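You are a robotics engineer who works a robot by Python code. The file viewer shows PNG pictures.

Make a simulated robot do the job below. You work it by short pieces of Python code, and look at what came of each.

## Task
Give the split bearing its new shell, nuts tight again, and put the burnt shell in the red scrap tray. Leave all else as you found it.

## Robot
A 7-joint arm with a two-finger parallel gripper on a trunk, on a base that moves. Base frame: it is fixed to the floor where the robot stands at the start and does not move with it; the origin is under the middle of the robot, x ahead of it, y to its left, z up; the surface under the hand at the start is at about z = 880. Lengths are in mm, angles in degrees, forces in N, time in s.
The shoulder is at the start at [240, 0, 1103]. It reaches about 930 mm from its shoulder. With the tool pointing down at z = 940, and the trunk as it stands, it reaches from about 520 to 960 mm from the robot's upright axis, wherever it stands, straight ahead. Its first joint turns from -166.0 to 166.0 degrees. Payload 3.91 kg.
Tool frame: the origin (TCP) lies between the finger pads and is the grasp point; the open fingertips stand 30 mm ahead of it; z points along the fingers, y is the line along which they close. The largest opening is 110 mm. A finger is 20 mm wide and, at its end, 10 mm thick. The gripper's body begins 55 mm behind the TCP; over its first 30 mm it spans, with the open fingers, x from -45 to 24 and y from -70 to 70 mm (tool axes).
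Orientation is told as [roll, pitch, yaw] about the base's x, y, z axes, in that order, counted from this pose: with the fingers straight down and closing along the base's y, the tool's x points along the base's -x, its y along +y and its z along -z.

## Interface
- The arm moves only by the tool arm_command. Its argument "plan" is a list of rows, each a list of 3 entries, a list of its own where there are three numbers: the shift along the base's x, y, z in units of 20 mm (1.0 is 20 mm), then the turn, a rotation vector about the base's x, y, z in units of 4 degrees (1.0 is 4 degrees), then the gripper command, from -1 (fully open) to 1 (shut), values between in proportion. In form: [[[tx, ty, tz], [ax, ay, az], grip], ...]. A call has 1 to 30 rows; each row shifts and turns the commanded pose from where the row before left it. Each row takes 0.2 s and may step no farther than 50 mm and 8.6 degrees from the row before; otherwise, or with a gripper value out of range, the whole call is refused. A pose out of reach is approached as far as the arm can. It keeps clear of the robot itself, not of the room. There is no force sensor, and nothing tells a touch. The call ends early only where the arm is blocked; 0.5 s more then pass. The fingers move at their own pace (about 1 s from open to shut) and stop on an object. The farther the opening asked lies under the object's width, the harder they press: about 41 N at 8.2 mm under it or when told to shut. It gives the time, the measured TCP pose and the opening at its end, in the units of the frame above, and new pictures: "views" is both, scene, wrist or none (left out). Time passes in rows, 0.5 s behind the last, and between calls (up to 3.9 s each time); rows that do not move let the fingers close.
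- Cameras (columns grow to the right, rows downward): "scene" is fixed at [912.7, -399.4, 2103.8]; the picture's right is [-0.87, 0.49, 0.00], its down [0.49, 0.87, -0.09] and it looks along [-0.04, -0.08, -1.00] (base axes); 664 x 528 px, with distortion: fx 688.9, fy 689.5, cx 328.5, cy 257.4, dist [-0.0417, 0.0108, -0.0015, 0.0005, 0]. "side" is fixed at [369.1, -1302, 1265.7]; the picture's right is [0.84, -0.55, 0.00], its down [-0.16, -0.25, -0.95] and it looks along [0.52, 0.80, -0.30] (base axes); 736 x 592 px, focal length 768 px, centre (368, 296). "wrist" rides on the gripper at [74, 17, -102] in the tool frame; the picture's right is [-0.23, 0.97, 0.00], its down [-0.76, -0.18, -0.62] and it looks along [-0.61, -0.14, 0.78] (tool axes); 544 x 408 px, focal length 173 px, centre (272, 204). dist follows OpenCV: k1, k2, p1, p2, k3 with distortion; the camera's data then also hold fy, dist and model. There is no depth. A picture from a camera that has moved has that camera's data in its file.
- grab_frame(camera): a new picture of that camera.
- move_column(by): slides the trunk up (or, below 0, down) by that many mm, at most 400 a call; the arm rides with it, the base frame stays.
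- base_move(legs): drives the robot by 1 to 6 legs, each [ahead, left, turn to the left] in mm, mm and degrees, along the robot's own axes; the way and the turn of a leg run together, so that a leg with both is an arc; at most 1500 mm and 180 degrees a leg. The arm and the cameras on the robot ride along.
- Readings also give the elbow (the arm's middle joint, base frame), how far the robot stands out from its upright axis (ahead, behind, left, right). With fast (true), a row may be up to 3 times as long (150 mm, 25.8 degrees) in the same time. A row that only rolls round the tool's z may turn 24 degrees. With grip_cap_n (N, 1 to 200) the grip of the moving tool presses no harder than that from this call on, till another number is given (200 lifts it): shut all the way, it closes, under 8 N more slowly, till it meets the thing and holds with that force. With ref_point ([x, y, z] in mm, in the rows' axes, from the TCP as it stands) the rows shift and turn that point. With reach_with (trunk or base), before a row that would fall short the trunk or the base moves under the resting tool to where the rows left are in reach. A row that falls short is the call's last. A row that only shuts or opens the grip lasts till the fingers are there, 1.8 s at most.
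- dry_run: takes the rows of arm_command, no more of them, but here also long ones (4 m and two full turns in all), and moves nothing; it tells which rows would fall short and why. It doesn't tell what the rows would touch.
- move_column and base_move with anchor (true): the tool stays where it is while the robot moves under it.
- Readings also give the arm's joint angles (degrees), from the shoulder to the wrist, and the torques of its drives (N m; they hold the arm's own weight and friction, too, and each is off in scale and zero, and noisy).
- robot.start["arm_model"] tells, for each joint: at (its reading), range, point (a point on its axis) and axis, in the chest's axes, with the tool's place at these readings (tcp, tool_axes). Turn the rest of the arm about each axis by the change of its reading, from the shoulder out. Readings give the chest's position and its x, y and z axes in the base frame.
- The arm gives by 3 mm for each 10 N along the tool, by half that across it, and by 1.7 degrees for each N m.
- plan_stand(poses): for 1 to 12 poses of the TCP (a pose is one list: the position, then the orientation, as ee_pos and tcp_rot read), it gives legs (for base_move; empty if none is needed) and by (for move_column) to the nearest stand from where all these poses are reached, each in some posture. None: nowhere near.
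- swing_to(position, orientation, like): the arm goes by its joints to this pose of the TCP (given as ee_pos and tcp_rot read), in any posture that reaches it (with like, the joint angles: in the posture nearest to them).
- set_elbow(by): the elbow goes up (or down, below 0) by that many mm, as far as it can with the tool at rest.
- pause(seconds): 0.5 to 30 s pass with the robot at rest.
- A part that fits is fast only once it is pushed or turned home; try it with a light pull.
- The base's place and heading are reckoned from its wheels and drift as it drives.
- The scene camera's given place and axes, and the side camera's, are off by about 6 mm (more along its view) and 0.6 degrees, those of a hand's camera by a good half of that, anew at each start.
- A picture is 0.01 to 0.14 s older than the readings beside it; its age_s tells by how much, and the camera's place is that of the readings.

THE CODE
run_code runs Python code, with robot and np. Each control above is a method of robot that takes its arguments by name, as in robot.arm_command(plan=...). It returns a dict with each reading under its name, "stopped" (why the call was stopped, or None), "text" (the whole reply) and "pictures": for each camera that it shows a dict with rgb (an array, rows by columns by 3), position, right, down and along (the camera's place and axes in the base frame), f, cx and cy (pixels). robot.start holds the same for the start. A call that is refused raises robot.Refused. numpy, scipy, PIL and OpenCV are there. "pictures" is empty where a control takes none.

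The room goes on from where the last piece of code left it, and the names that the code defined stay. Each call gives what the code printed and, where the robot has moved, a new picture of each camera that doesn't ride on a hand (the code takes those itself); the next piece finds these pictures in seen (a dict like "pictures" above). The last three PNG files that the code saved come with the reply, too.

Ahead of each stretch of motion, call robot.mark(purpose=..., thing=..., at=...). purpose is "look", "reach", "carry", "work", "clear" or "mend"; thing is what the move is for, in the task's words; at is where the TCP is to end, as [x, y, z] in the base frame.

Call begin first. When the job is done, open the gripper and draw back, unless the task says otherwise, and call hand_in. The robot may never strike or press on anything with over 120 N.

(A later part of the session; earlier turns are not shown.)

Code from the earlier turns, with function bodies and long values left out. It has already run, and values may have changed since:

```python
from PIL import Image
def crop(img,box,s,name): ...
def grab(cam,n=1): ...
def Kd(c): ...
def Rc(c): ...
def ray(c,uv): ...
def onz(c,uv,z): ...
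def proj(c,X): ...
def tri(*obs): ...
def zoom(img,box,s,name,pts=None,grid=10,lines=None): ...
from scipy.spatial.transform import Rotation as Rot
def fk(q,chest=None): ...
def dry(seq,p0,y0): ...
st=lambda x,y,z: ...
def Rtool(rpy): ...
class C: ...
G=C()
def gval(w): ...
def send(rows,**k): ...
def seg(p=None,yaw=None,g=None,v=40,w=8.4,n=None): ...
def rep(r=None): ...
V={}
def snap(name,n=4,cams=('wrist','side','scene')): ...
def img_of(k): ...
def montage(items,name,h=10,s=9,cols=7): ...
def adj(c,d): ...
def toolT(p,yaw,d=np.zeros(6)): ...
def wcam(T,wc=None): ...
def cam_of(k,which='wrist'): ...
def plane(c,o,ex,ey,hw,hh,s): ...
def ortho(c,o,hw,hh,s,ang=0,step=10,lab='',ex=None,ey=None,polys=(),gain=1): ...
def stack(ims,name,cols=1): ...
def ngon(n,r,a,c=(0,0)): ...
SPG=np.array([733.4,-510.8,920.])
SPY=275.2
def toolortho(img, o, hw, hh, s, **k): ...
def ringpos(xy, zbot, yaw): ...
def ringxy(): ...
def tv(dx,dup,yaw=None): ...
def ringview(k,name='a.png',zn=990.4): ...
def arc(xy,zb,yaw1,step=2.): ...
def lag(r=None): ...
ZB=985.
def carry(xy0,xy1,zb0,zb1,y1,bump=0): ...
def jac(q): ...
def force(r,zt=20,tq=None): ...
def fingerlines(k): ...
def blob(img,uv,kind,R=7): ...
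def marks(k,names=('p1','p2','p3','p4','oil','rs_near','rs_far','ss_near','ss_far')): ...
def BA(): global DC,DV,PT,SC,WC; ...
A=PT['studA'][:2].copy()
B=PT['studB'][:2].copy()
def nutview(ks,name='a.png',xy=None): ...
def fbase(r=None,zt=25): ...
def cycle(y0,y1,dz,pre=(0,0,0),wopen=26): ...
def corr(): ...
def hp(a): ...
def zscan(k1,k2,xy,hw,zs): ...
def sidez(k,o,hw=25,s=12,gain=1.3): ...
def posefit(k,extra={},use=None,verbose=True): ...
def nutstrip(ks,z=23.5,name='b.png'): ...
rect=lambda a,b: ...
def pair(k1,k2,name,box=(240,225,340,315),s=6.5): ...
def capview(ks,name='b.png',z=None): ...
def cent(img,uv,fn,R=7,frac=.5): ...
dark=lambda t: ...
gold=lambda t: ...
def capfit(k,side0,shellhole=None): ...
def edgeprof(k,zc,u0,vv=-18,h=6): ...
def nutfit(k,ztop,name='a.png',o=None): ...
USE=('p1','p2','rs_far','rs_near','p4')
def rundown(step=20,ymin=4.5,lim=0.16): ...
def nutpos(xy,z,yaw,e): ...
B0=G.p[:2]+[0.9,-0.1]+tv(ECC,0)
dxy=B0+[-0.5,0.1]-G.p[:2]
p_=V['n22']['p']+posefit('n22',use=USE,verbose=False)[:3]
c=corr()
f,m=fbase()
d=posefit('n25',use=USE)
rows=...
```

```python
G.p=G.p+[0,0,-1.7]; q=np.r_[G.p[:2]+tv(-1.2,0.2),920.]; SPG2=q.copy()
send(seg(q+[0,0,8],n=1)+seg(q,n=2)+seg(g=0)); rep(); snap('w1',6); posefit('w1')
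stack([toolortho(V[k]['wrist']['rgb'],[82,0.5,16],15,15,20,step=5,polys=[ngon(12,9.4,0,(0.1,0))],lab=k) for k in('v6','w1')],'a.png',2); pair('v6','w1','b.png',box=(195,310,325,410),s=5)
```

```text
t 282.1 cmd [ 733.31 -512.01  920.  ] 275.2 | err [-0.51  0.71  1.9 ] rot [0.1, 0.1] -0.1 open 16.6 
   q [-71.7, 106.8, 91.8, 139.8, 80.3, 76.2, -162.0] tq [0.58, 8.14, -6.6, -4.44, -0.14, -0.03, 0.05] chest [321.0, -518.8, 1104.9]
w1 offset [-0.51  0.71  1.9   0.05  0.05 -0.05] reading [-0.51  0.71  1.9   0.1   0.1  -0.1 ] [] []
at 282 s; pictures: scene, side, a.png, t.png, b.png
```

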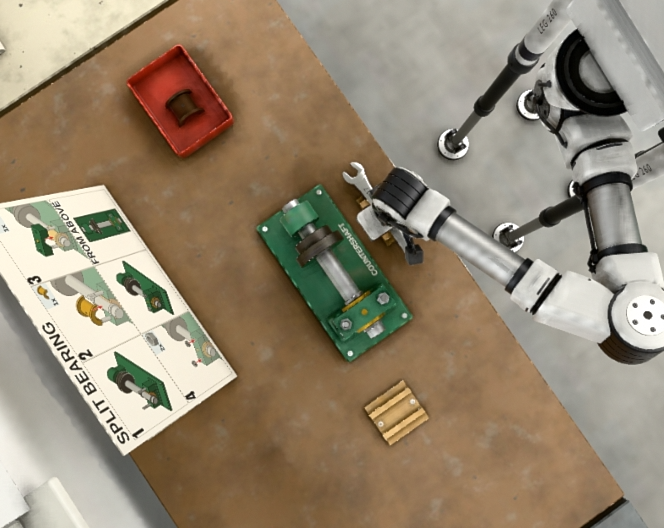

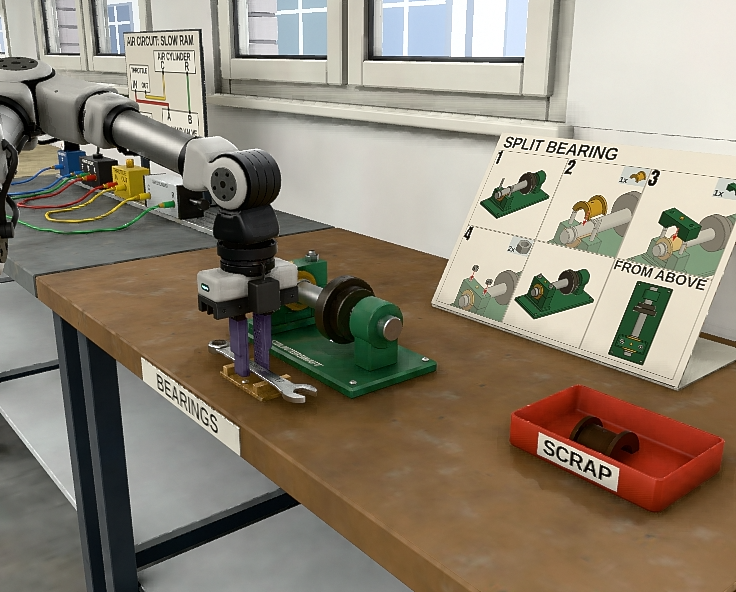

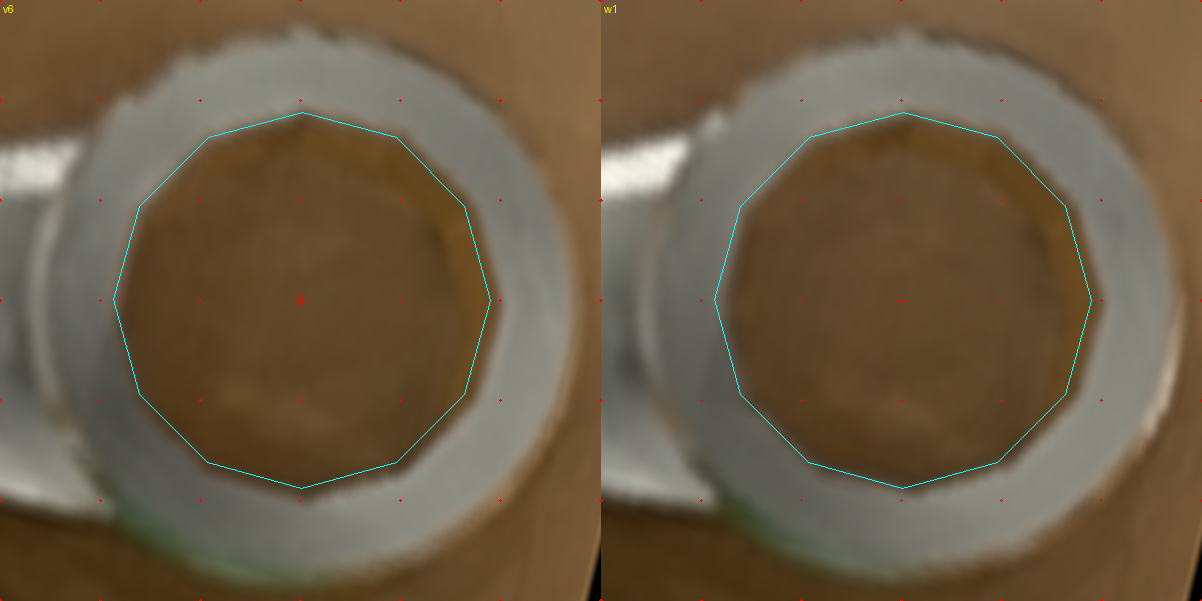

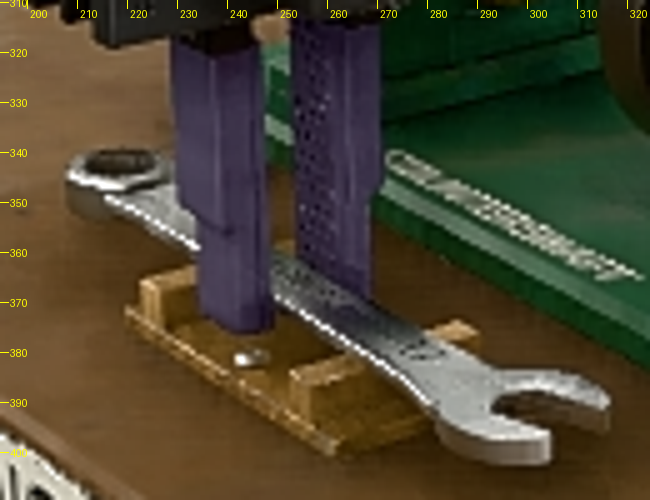

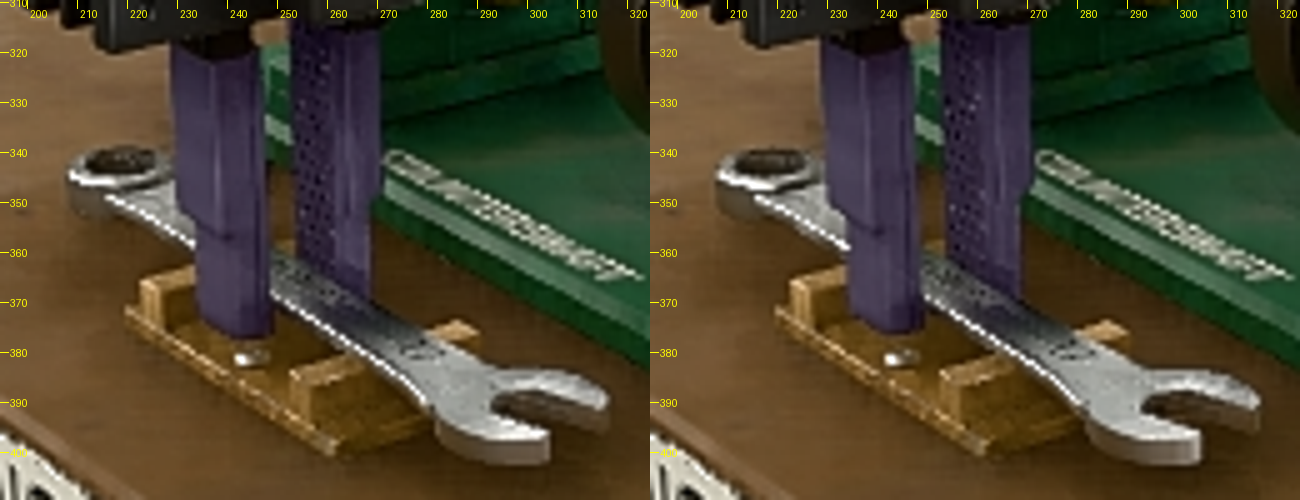

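```python
RING=np.array([82.4,0.2,16]); G.p=G.p+[-0.4,0.5,0]; SPG2=G.p.copy()
A1=A+[-0.2,-0.3]
robot.mark(purpose='carry',thing='spanner to the near nut',at=list(ringpos(A1,ZB,227)))
rows=seg(G.p+[0,0,12],n=1)+seg(G.p+[0,0,35],n=1)+seg(ringpos([755,-418],1006,252),252)+seg(ringpos([808,-397],1010,232),232)+seg(ringpos(A1,1000,227),227,n=2)
send(rows); rep(); robot.pause(seconds=.5); snap('w2',6); ringview('w2')
```

```text
t 284.5 cmd [ 759.62 -454.16 1025.  ] 227 | err [ 0.98 -0.14  1.1 ] rot [-0.1, -0.1] -0.2 open 16.6 
   q [-78.2, 102.0, 72.6, 129.7, 69.6, 95.3, -101.3] tq [-0.01, 9.52, -7.45, -5.94, -0.05, -0.12, 0.0] chest [320.6, -517.8, 1102.3]
at 285 s; pictures: scene, side, a.png
```

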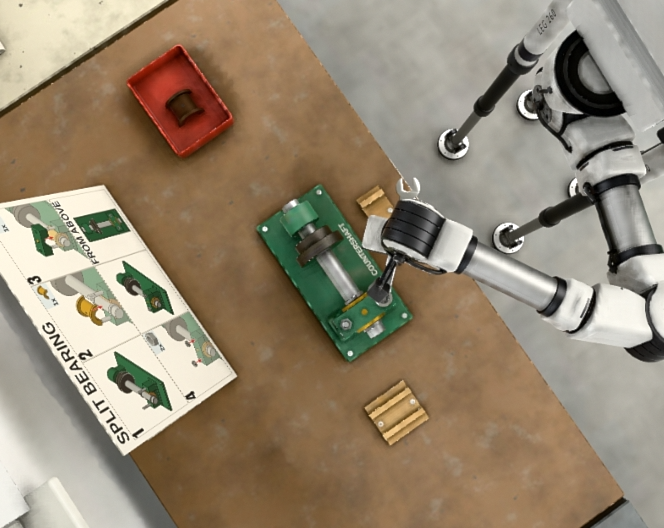

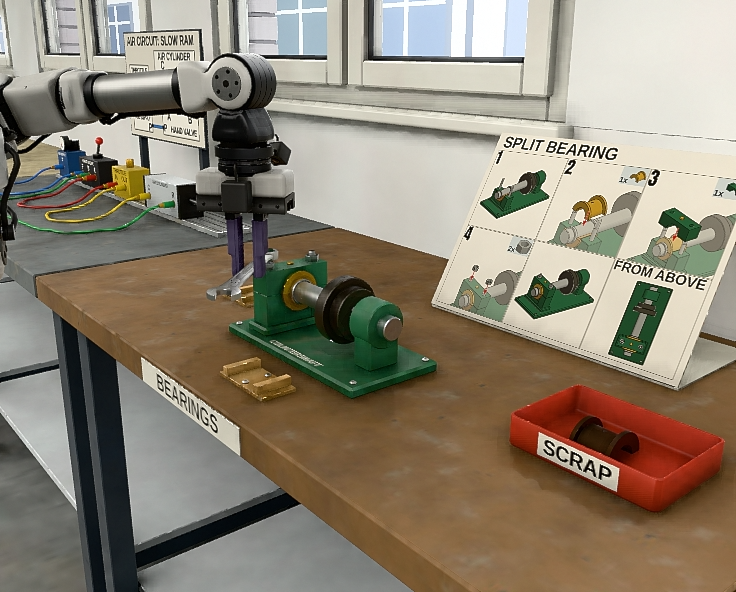

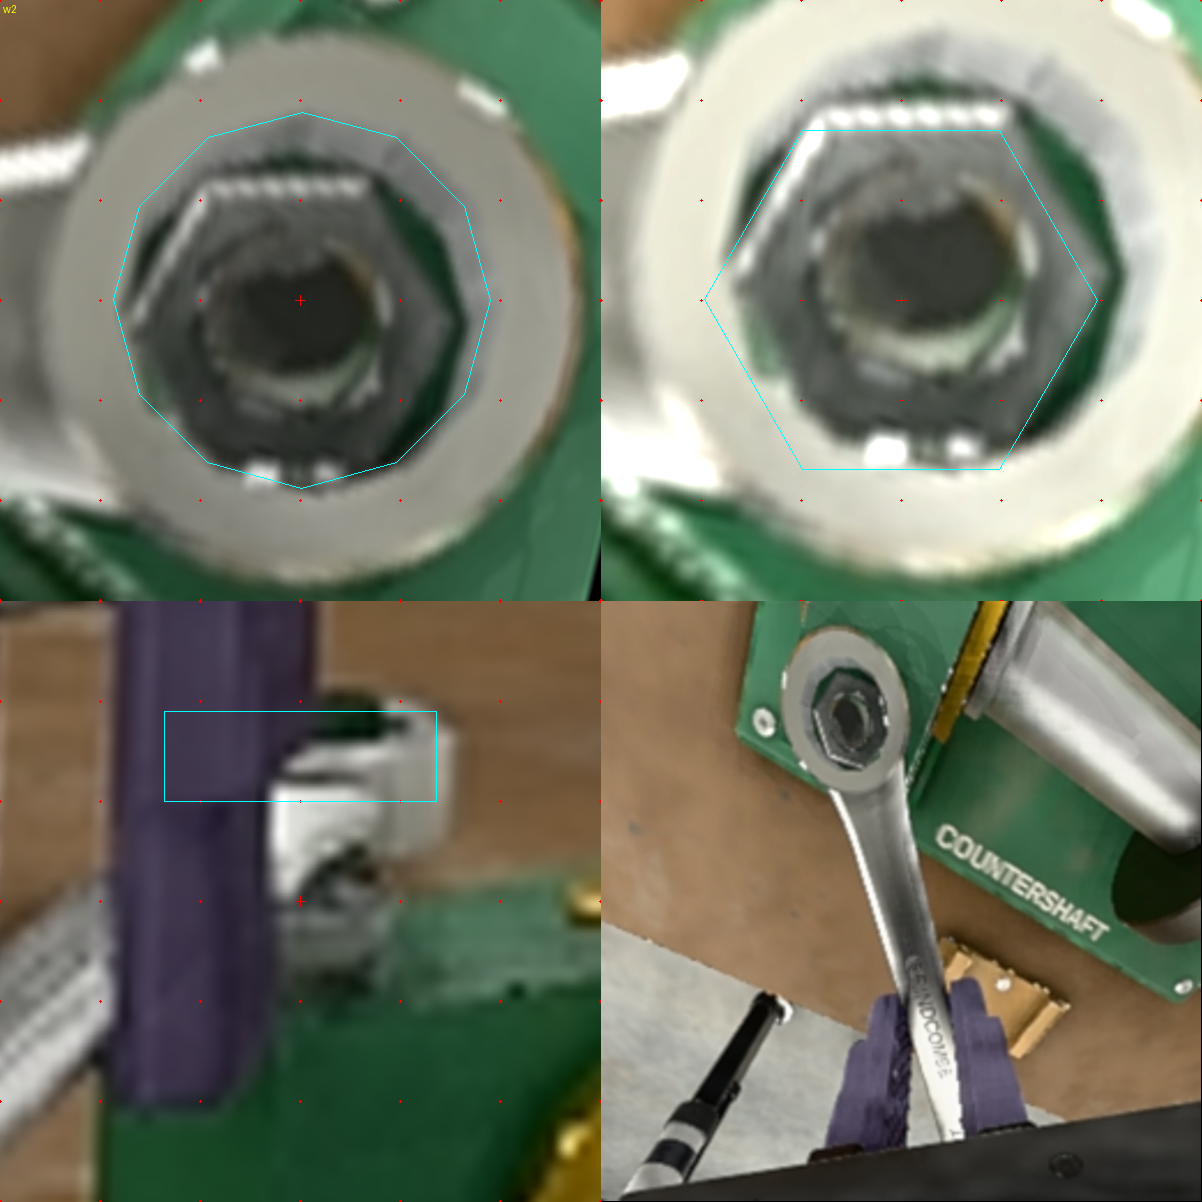

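```python
A2=A1+tv(0.35,0.9); print(A2)
robot.mark(purpose='work',thing='tighten the near nut with the spanner',at=list(ringpos(A2,ZB,200)))
send(seg(ringpos(A2,993,227.7),227.7,n=2)+seg(ringpos(A2,ZB,227.7),n=3)); rep(); print(force(G.r)); snap('w3',4); ringview('w3')
```

```text
[ 815.54 -393.16]
t 286.3 cmd [ 759.94 -453.97 1010.  ] 227.7 | err [ 0.26 -0.73  3.4 ] rot [-0.1, 0.2] -0.1 open 16.7 
   q [-78.4, 101.5, 74.5, 130.7, 71.6, 94.1, -102.4] tq [0.56, 8.78, -6.51, -5.89, -0.34, -0.08, -0.03] chest [320.4, -518.0, 1102.3]
[-1.15 -0.34 -0.01]
at 286 s; pictures: scene, side, a.png
```

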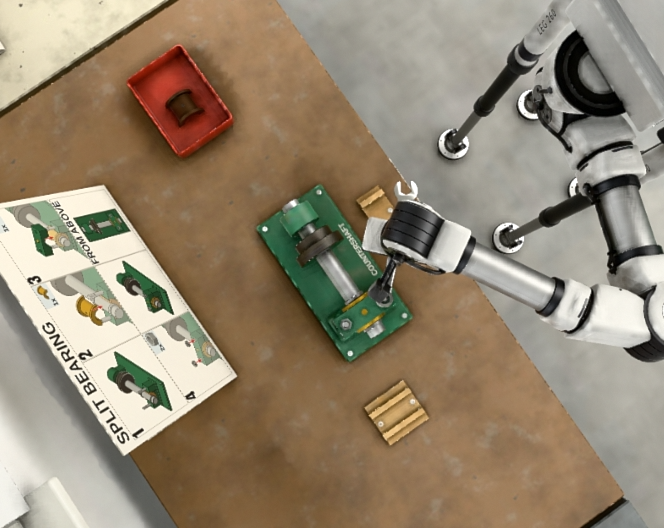

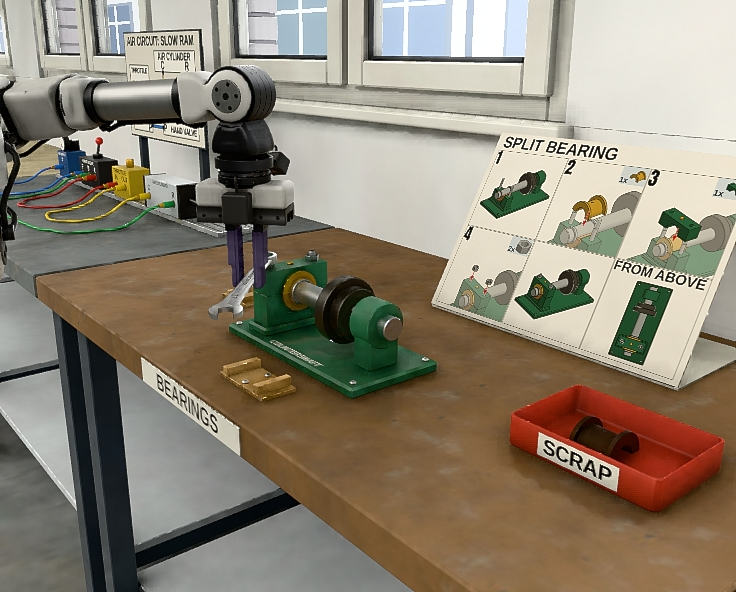

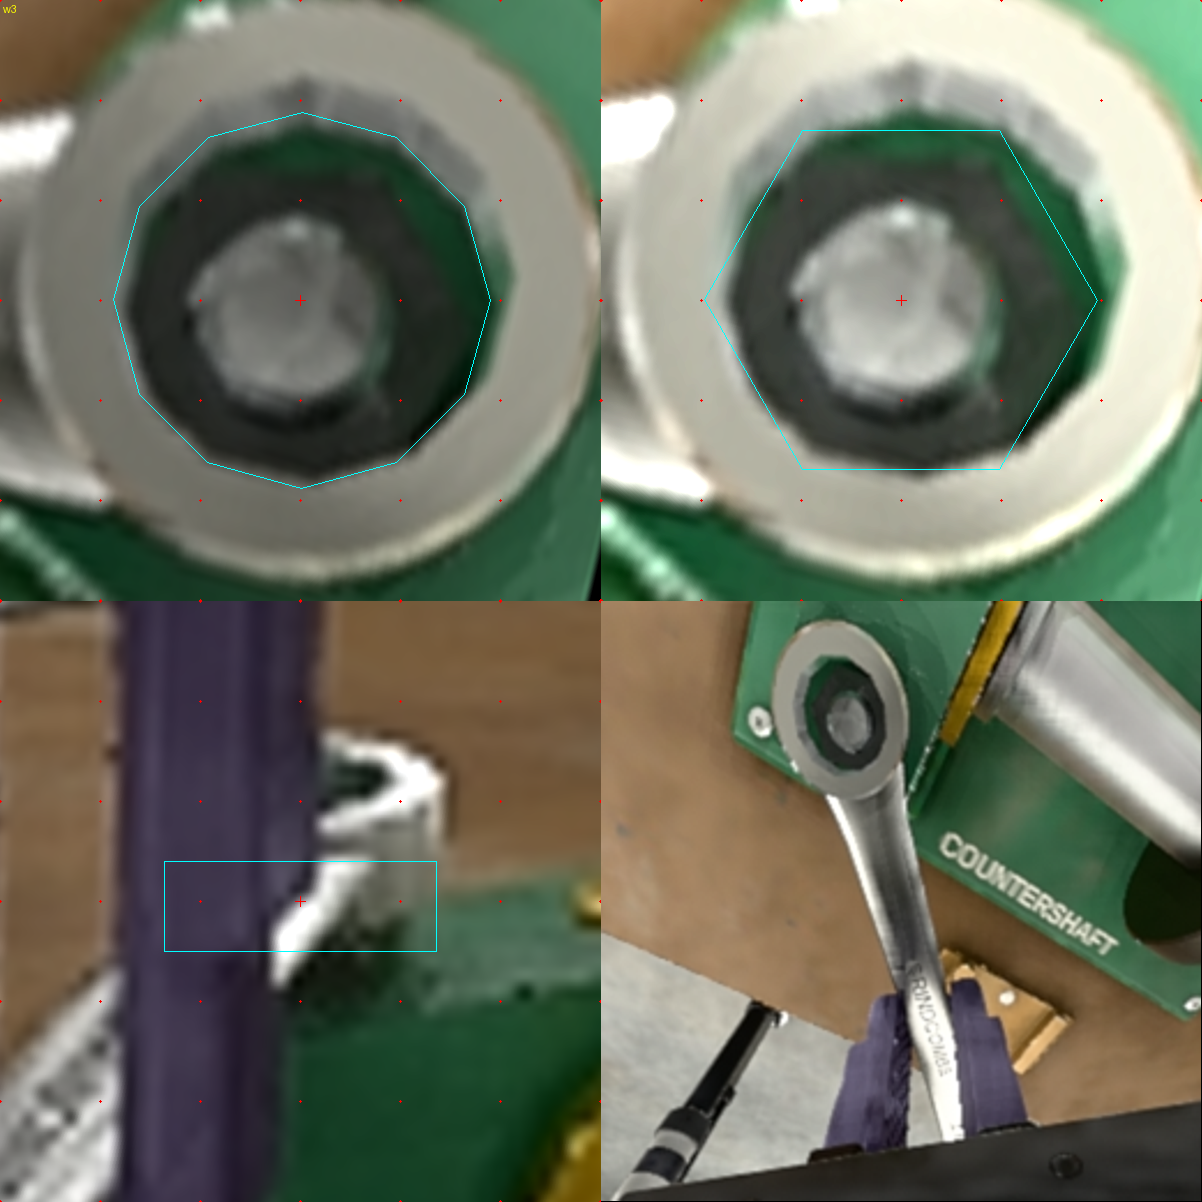

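```python
im=V['w3']['wrist']['rgb']; posefit('w3'); posefit('w2')
def tilted(img,o,t,hw=15,s=20,**k):
    t=np.radians(t); return ortho(dict(WC,rgb=img),o,hw,hw,s,ex=[np.cos(t),0,-np.sin(t)],ey=[0,-1,0],**k)
stack([tilted(im,[82.4,0.2,z],5.5,step=5,polys=[ngon(12,9.6,0),ngon(36,13.8,0)],lab=str(z)) for z in(9,11)]+[tilted(im,[82.4,0.2,21],5.5,step=5,polys=[ngon(12,9.6,0)],gain=1.8,lab='bottom 21'),tilted(im,[82.4,0.2,22.5],0,step=5,polys=[ngon(6,9.6,0)],gain=2.2,lab='nut 22.5')],'a.png',2)
stack([tilted(V[k]['wrist']['rgb'],[82.4,0.2,z],0,step=5,polys=[ngon(12,9.6,0),ngon(36,13.8,0)] if z<25 else [ngon(12,9.6,0),ngon(6,9.6,0)],lab=k+' '+str(z),gain=1.3) for k,z in(('w2',19),('w2',28),('w2',36),('v7',18))],'b.png',2)
pair('w2','w3','c.png',box=(195,235,295,325))
```

```text
w3 offset [0.8  0.36 2.99 0.2  0.05 0.15] reading [ 0.26 -0.73  3.4  -0.1   0.2  -0.1 ] ['p1', 'p4', 'rs_far'] [-0.1  0.  -0.  -0.2  0.  -0.1]
w2 offset [ 0.57 -0.67  0.98 -0.05  0.16 -0.1 ] reading [ 0.98 -0.14  1.1  -0.1  -0.1  -0.2 ] ['p1', 'p3', 'p4', 'rs_far'] [-0.1  0.  -0.2  0.2  0.5 -0.1  0.2 -0. ]
at 286 s; pictures: b.png, t.png, c.png
```

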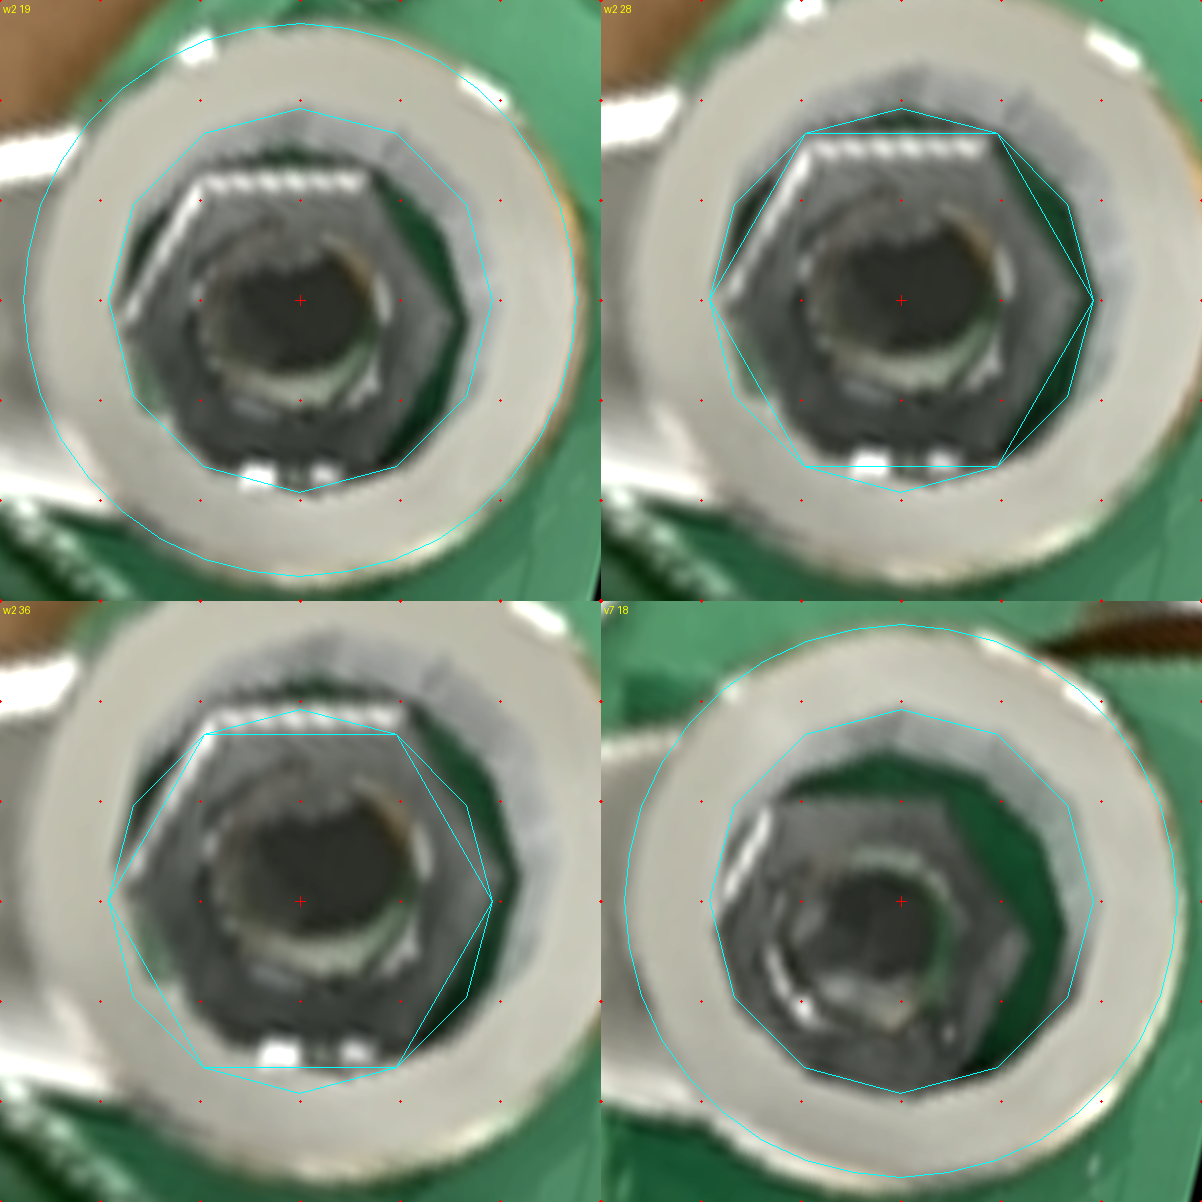

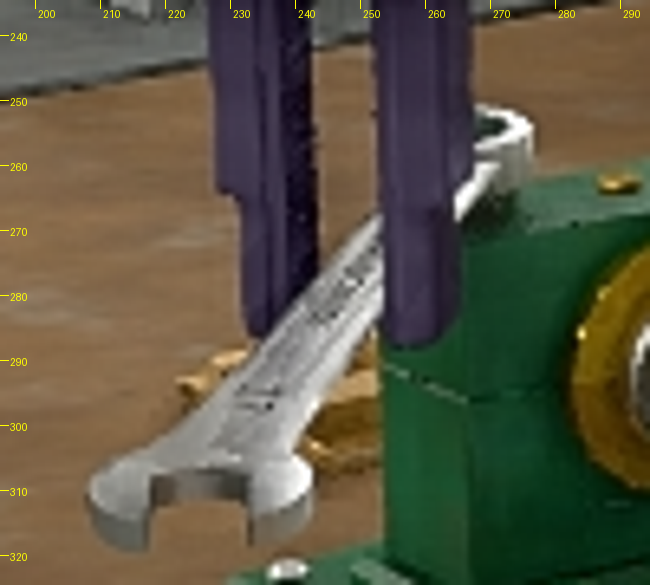

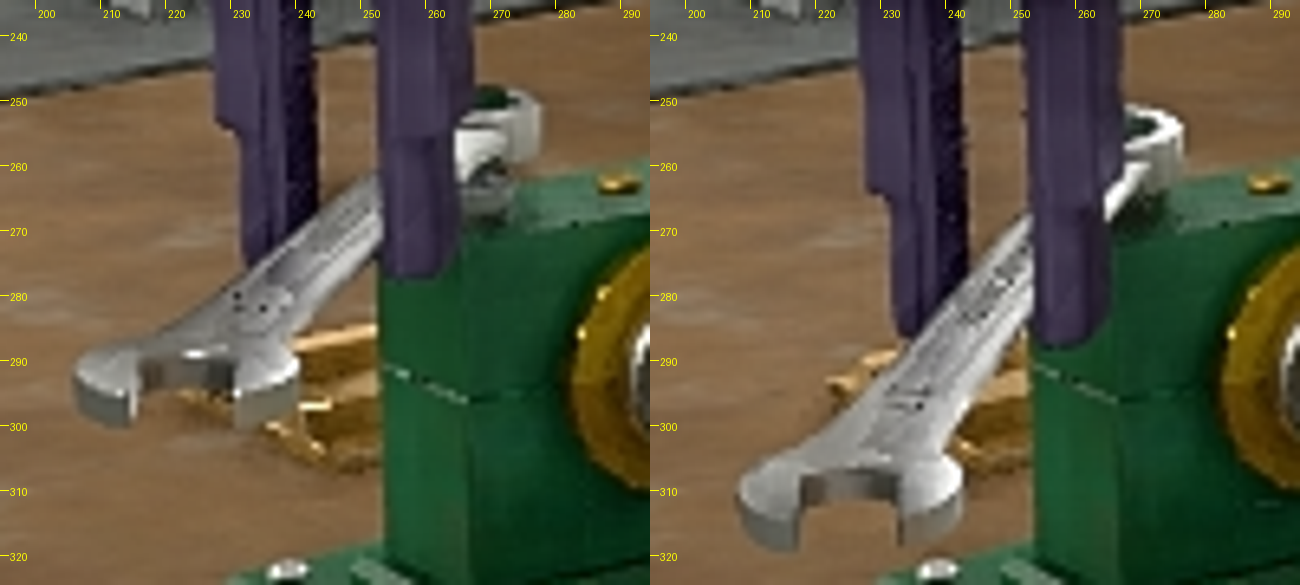

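View /workdir/runs/start0/a.png

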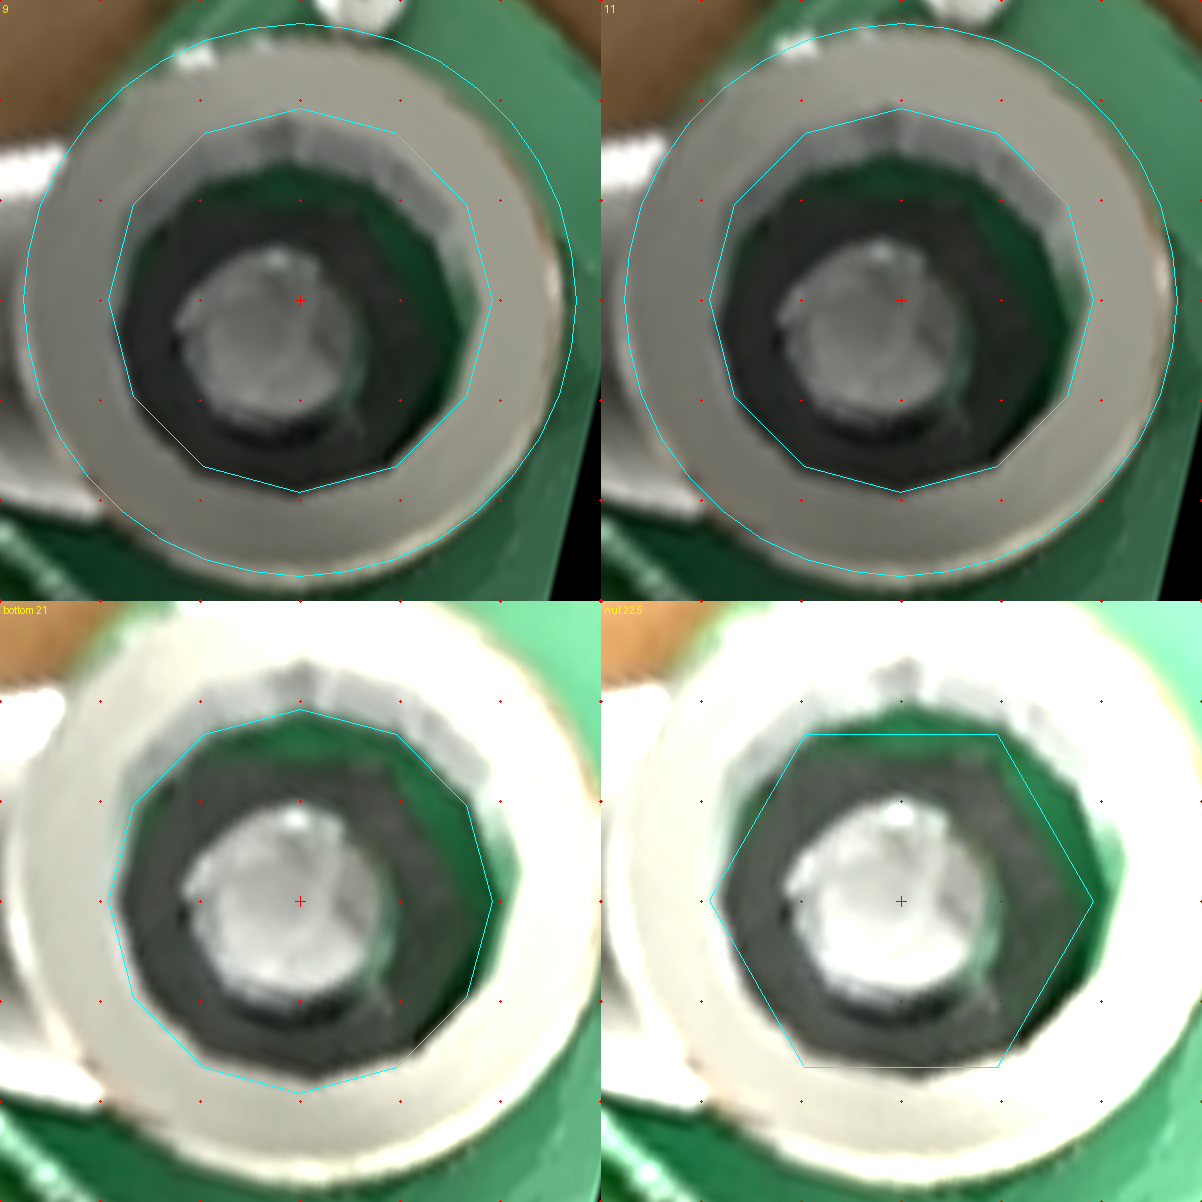

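```python
WC_true=dict(WC); G.pitch=0.
def Rfull(yaw,pitch): return Rot.from_euler('z',yaw,degrees=True).as_matrix()@Rot.from_euler('y',pitch,degrees=True).as_matrix()@np.diag([-1.,1,-1])
def setpitch(p):
    global WC
    M=Rtool([0,0,0]).T@Rfull(0,p); WC=dict(WC_true); WC.update({k:M@WC_true[k] for k in('position','right','down','along')}); G.pitch=p; return M
ringtool=np.array([82.1,0.3,11.0]); PITCH=-6.0
ringnow=G.p+Rfull(G.yaw,0)@ringtool
goal=ringnow+np.r_[tv(-0.4,-1.1),2.0]
p1=goal-Rfull(G.yaw,PITCH)@ringtool
ax=Rtool([0,0,G.yaw])[:,1]; n=4; d=(p1-G.p)/n/20
robot.mark(purpose='mend',thing='level the spanner and centre its ring on the near nut',at=list(p1))
rows=[[[float(x) for x in d],[float(x) for x in ax*PITCH/n/4],1.0] for i in range(n)]
G.p=p1.copy(); M=setpitch(PITCH); RING=M@ringtool; print(RING,goal)
send(rows); rep(); snap('w4',6)
def ringview(k,name='a.png',zn=990.6,dz=0):
    v=V[k]; im=v['wrist']['rgb']; c=cam_of(k,'side'); zt=RING[2]
    rp=v['p']+Rtool([0,0,v['yaw']])@RING; ex=Rc(DC)[0]; o=lambda z:[RING[0],RING[1],z]
    stack([toolortho(im,o(zt),15,15,20,step=5,polys=[ngon(12,9.5,0),ngon(36,13.7,0)],lab=k+' top'),toolortho(im,o(v['p'][2]+dz-zn),15,15,20,step=5,gain=1.8,polys=[ngon(6,9.5,0),ngon(12,9.5,0)],lab='nut plane'),
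       ortho(c,np.r_[rp[:2],990],30,30,10,ex=ex,ey=[0,0,1],step=5,polys=[[(-13.6,rp[2]+dz-990),(13.6,rp[2]+dz-990),(13.6,rp[2]+dz-999),(-13.6,rp[2]+dz-999),(-13.6,rp[2]+dz-990)]]),
       Image.fromarray(v['side']['rgb']).crop((190,200,340,350)).resize((600,600),Image.BICUBIC)],name,2)
ringview('w4',dz=1.3)
```

```text
[80.5   0.3  19.52] [ 815.96 -394.48 1001.  ]
t 287.6 cmd [ 761.56 -453.82 1020.52] 227.7 | err [-0.46 -0.68  0.38] rot [-0.2, -5.9] 0.1 open 16.6 
   q [-78.0, 100.1, 74.0, 126.8, 66.3, 95.7, -99.9] tq [0.68, 9.88, -7.92, -5.99, -0.34, -0.15, -0.03] chest [320.5, -517.8, 1102.3]
at 288 s; pictures: scene, side, a.png
```

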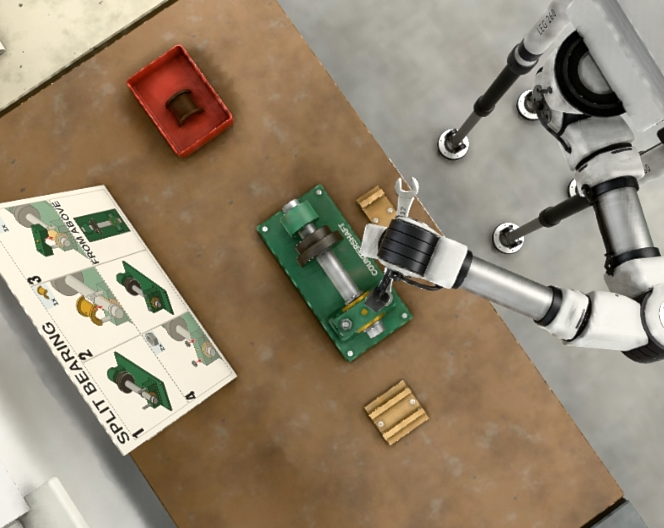

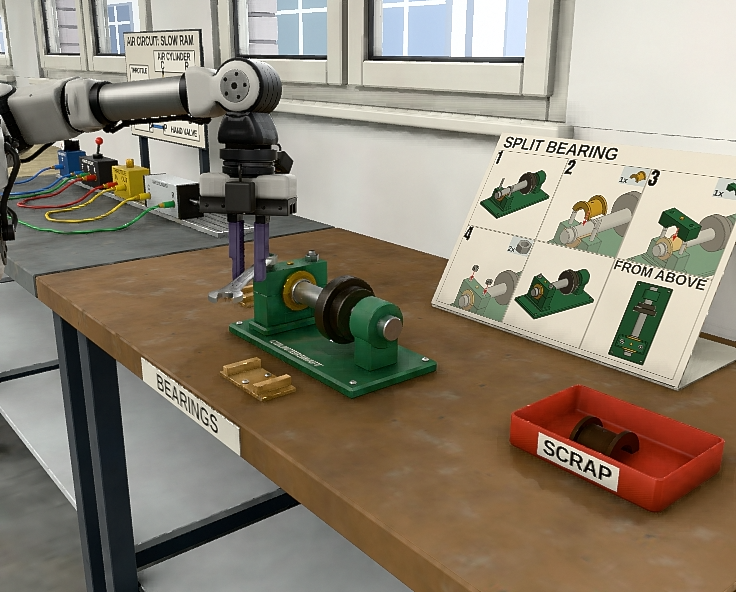

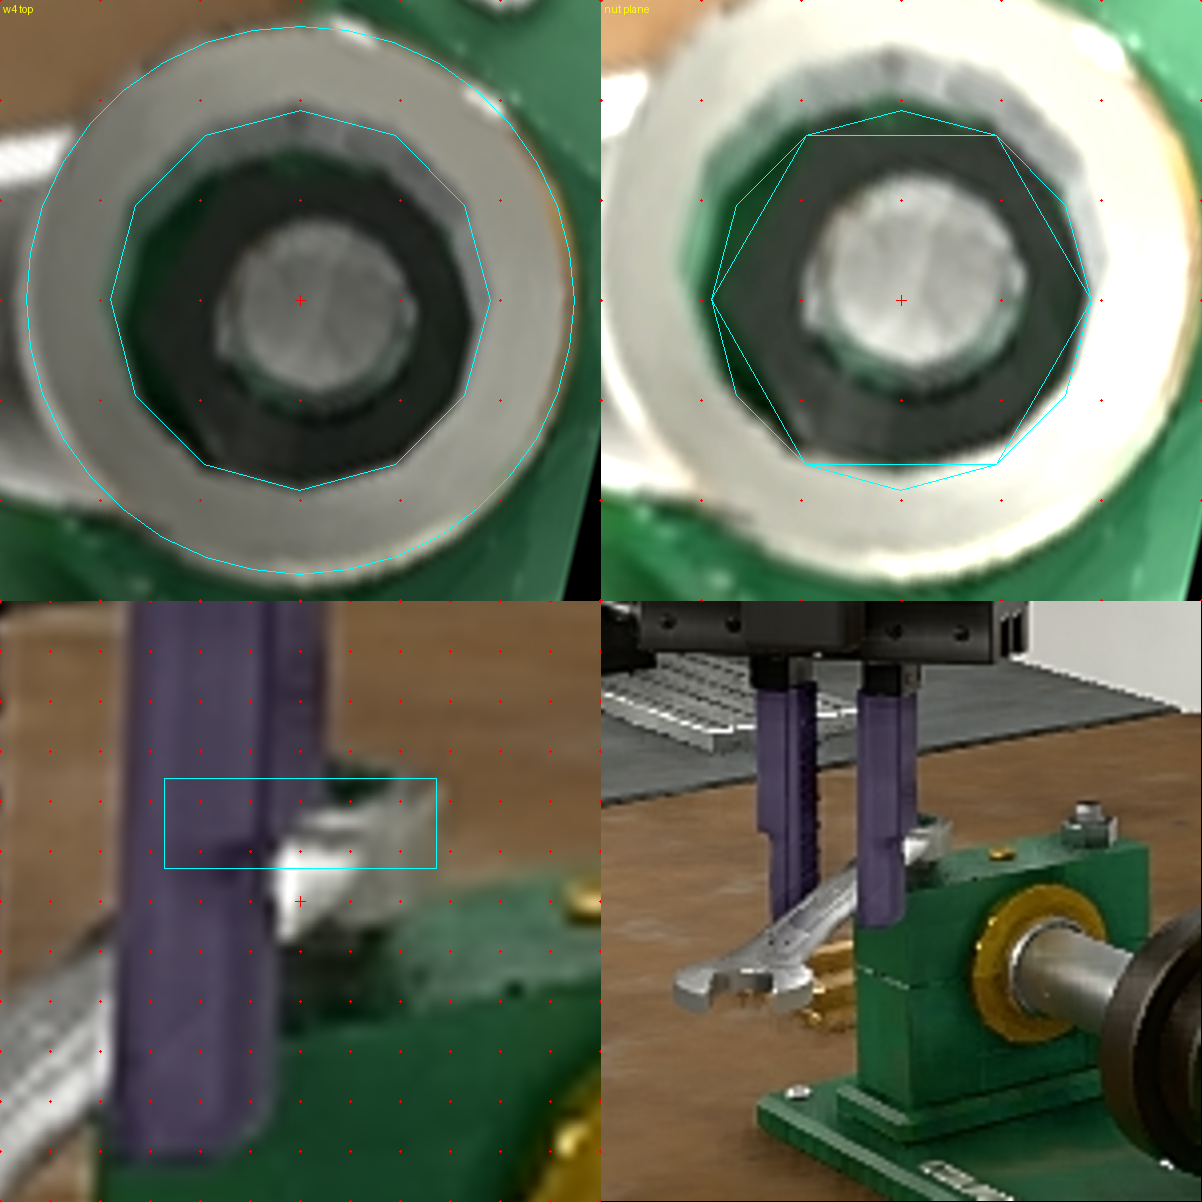

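```python
snap('x0',6); ringview('x0','a.png')
Image.fromarray(V['x0']['wrist']['rgb']).resize((1088,816),Image.BICUBIC).save('b.png')
rep(); print(force(G.r))
```

```text
t 287.6 cmd [ 761.56 -453.82 1020.52] 227.7 | err [-0.46 -0.68  0.38] rot [-0.2, -5.9] 0.1 open 16.6 
   q [-78.0, 100.1, 74.0, 126.8, 66.3, 95.7, -99.9] tq [0.68, 9.88, -7.92, -5.99, -0.34, -0.15, -0.03] chest [320.5, -517.8, 1102.3]
[-1.22  0.02 -0.01]
at 288 s; pictures: a.png, b.png
```

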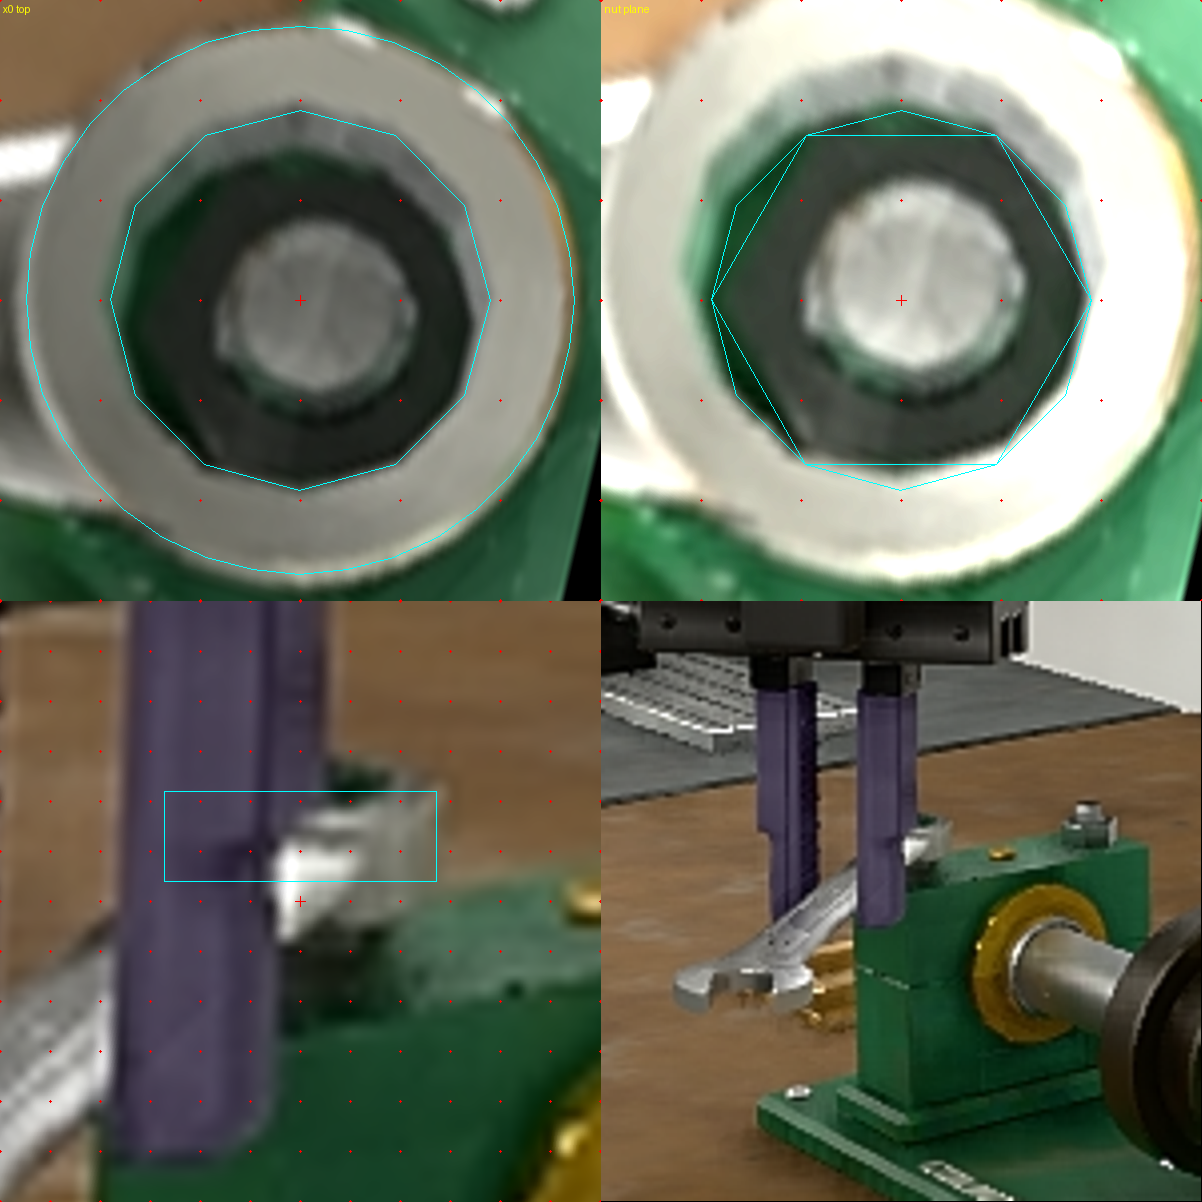

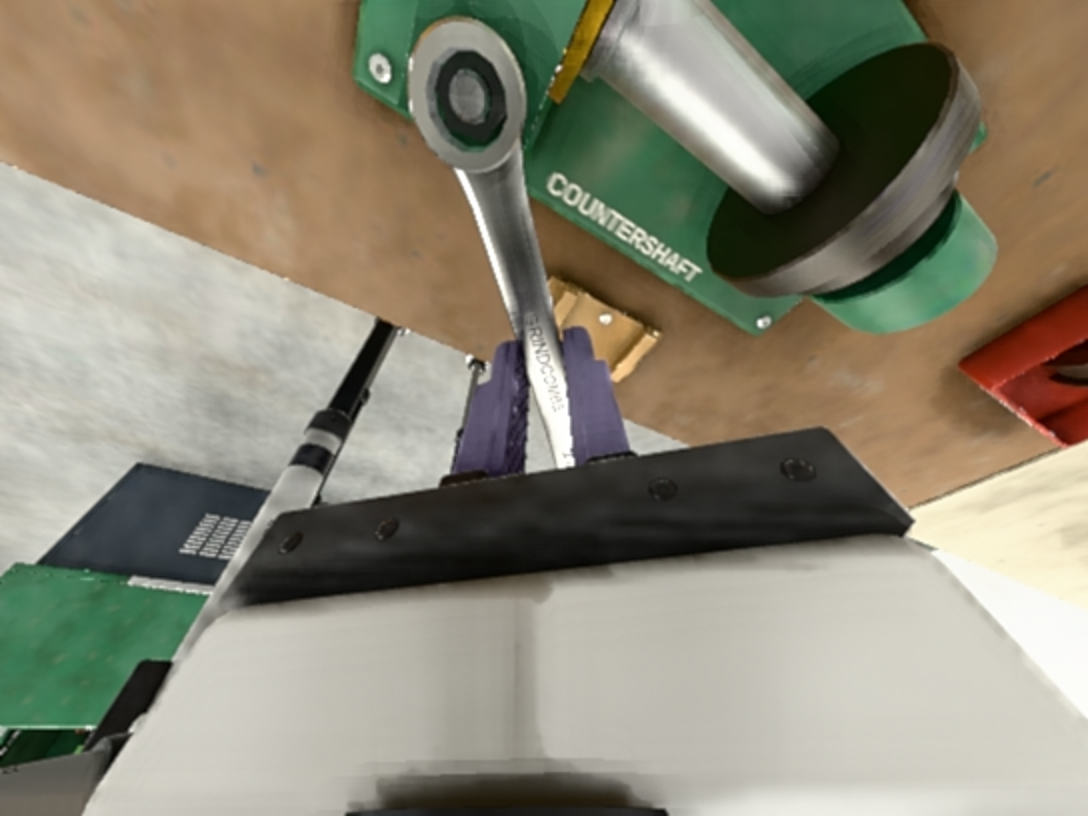

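```python
xy=ringxy()+tv(0.9,0.2)
robot.mark(purpose='work',thing='spanner onto the near nut',at=[float(x) for x in ringpos(xy,985,G.yaw)])
send(seg(ringpos(xy,992,G.yaw),n=1)); rep(); print(force(G.r), xy)
snap('x1',6); ringview('x1','a.png')
```

```text
t 288.1 cmd [ 762.02 -453.02 1020.52] 227.7 | err [-0.42 -0.78  0.98] rot [-0.2, -5.9] 0.1 open 16.6 
   q [-78.0, 100.1, 74.0, 126.7, 66.3, 95.7, -99.8] tq [0.37, 9.22, -7.66, -6.28, -0.25, -0.1, 0.06] chest [320.5, -517.9, 1102.3]
[-0.75 -0.08 -0.1 ] [ 816.42 -393.68]
at 288 s; pictures: scene, side, a.png
```

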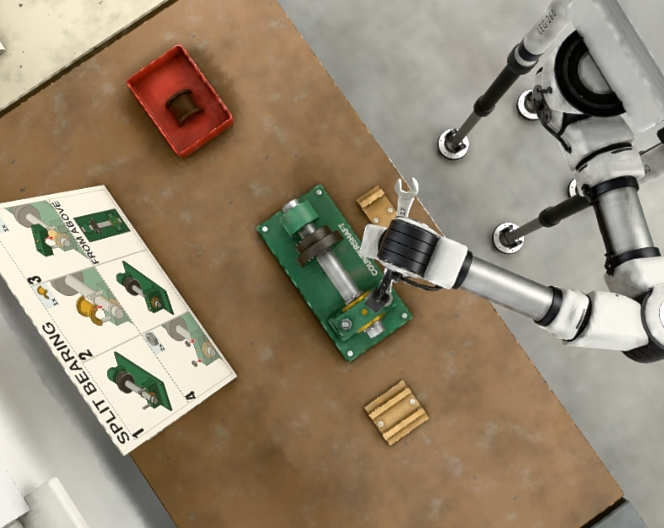

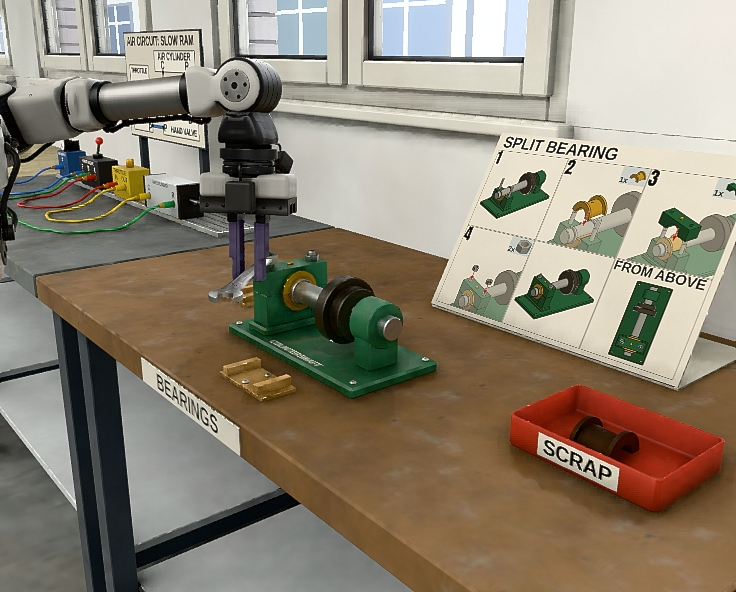

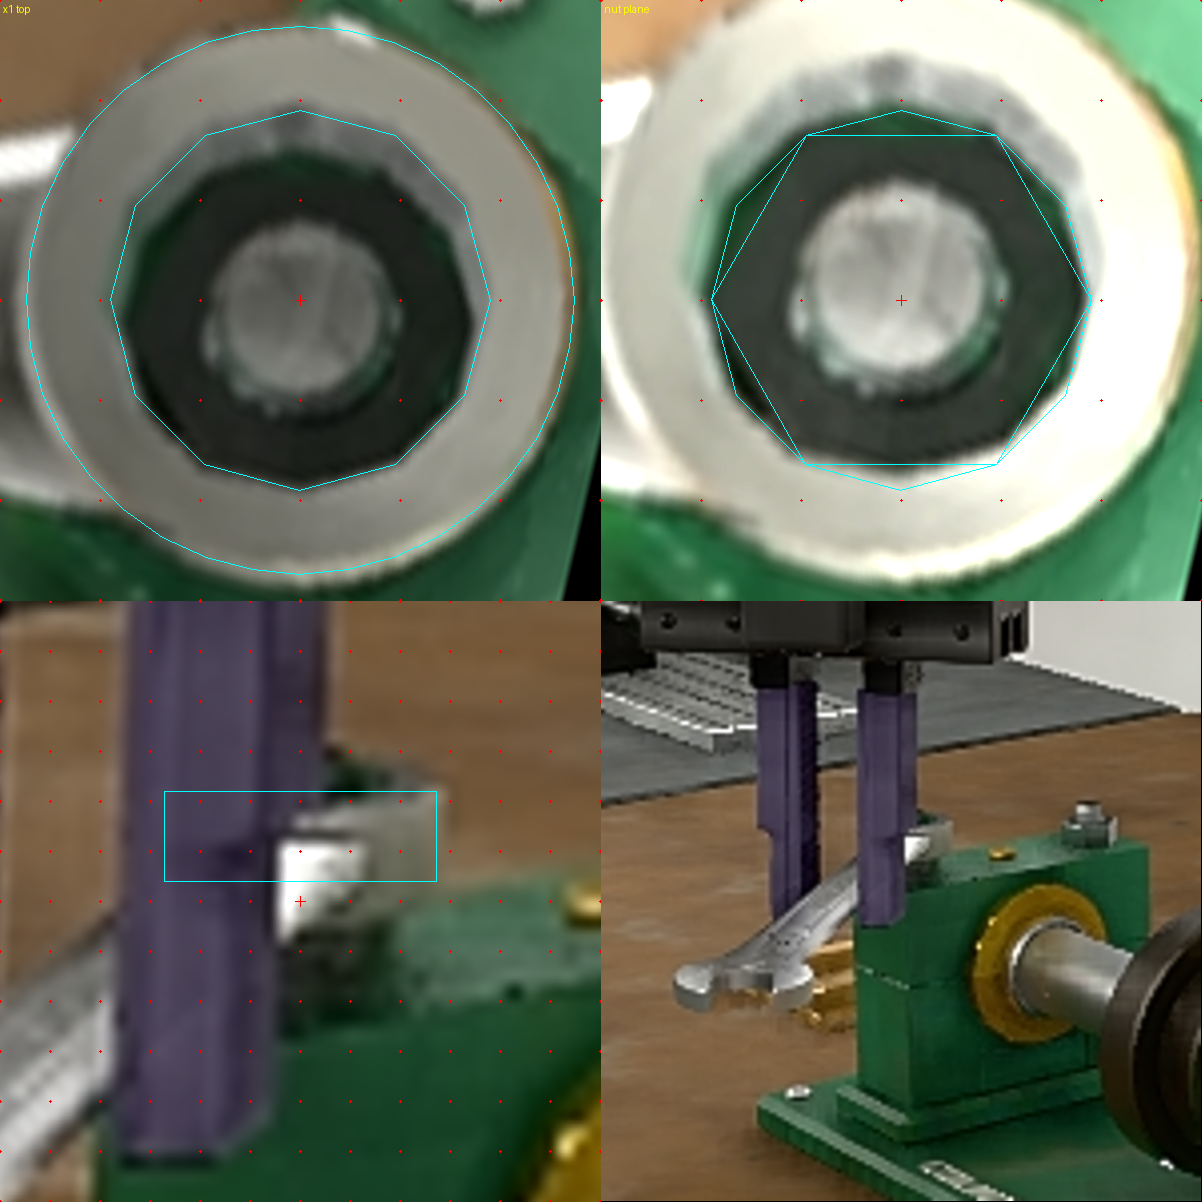

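```python
send(seg(ringpos(xy,989,G.yaw),n=2)); rep(); print(force(G.r), xy)
snap('x2',6); ringview('x2','a.png')
```

```text
t 288.8 cmd [ 762.02 -453.02 1017.52] 227.7 | err [ 0.08 -0.18  0.98] rot [-0.2, -5.9] 0.1 open 16.6 
   q [-78.0, 100.0, 74.3, 126.8, 66.6, 95.5, -99.7] tq [0.55, 9.58, -7.94, -5.39, -0.2, -0.13, -0.1] chest [320.5, -517.9, 1102.3]
[-0.62  0.    0.06] [ 816.42 -393.68]
at 289 s; pictures: scene, side, a.png
```

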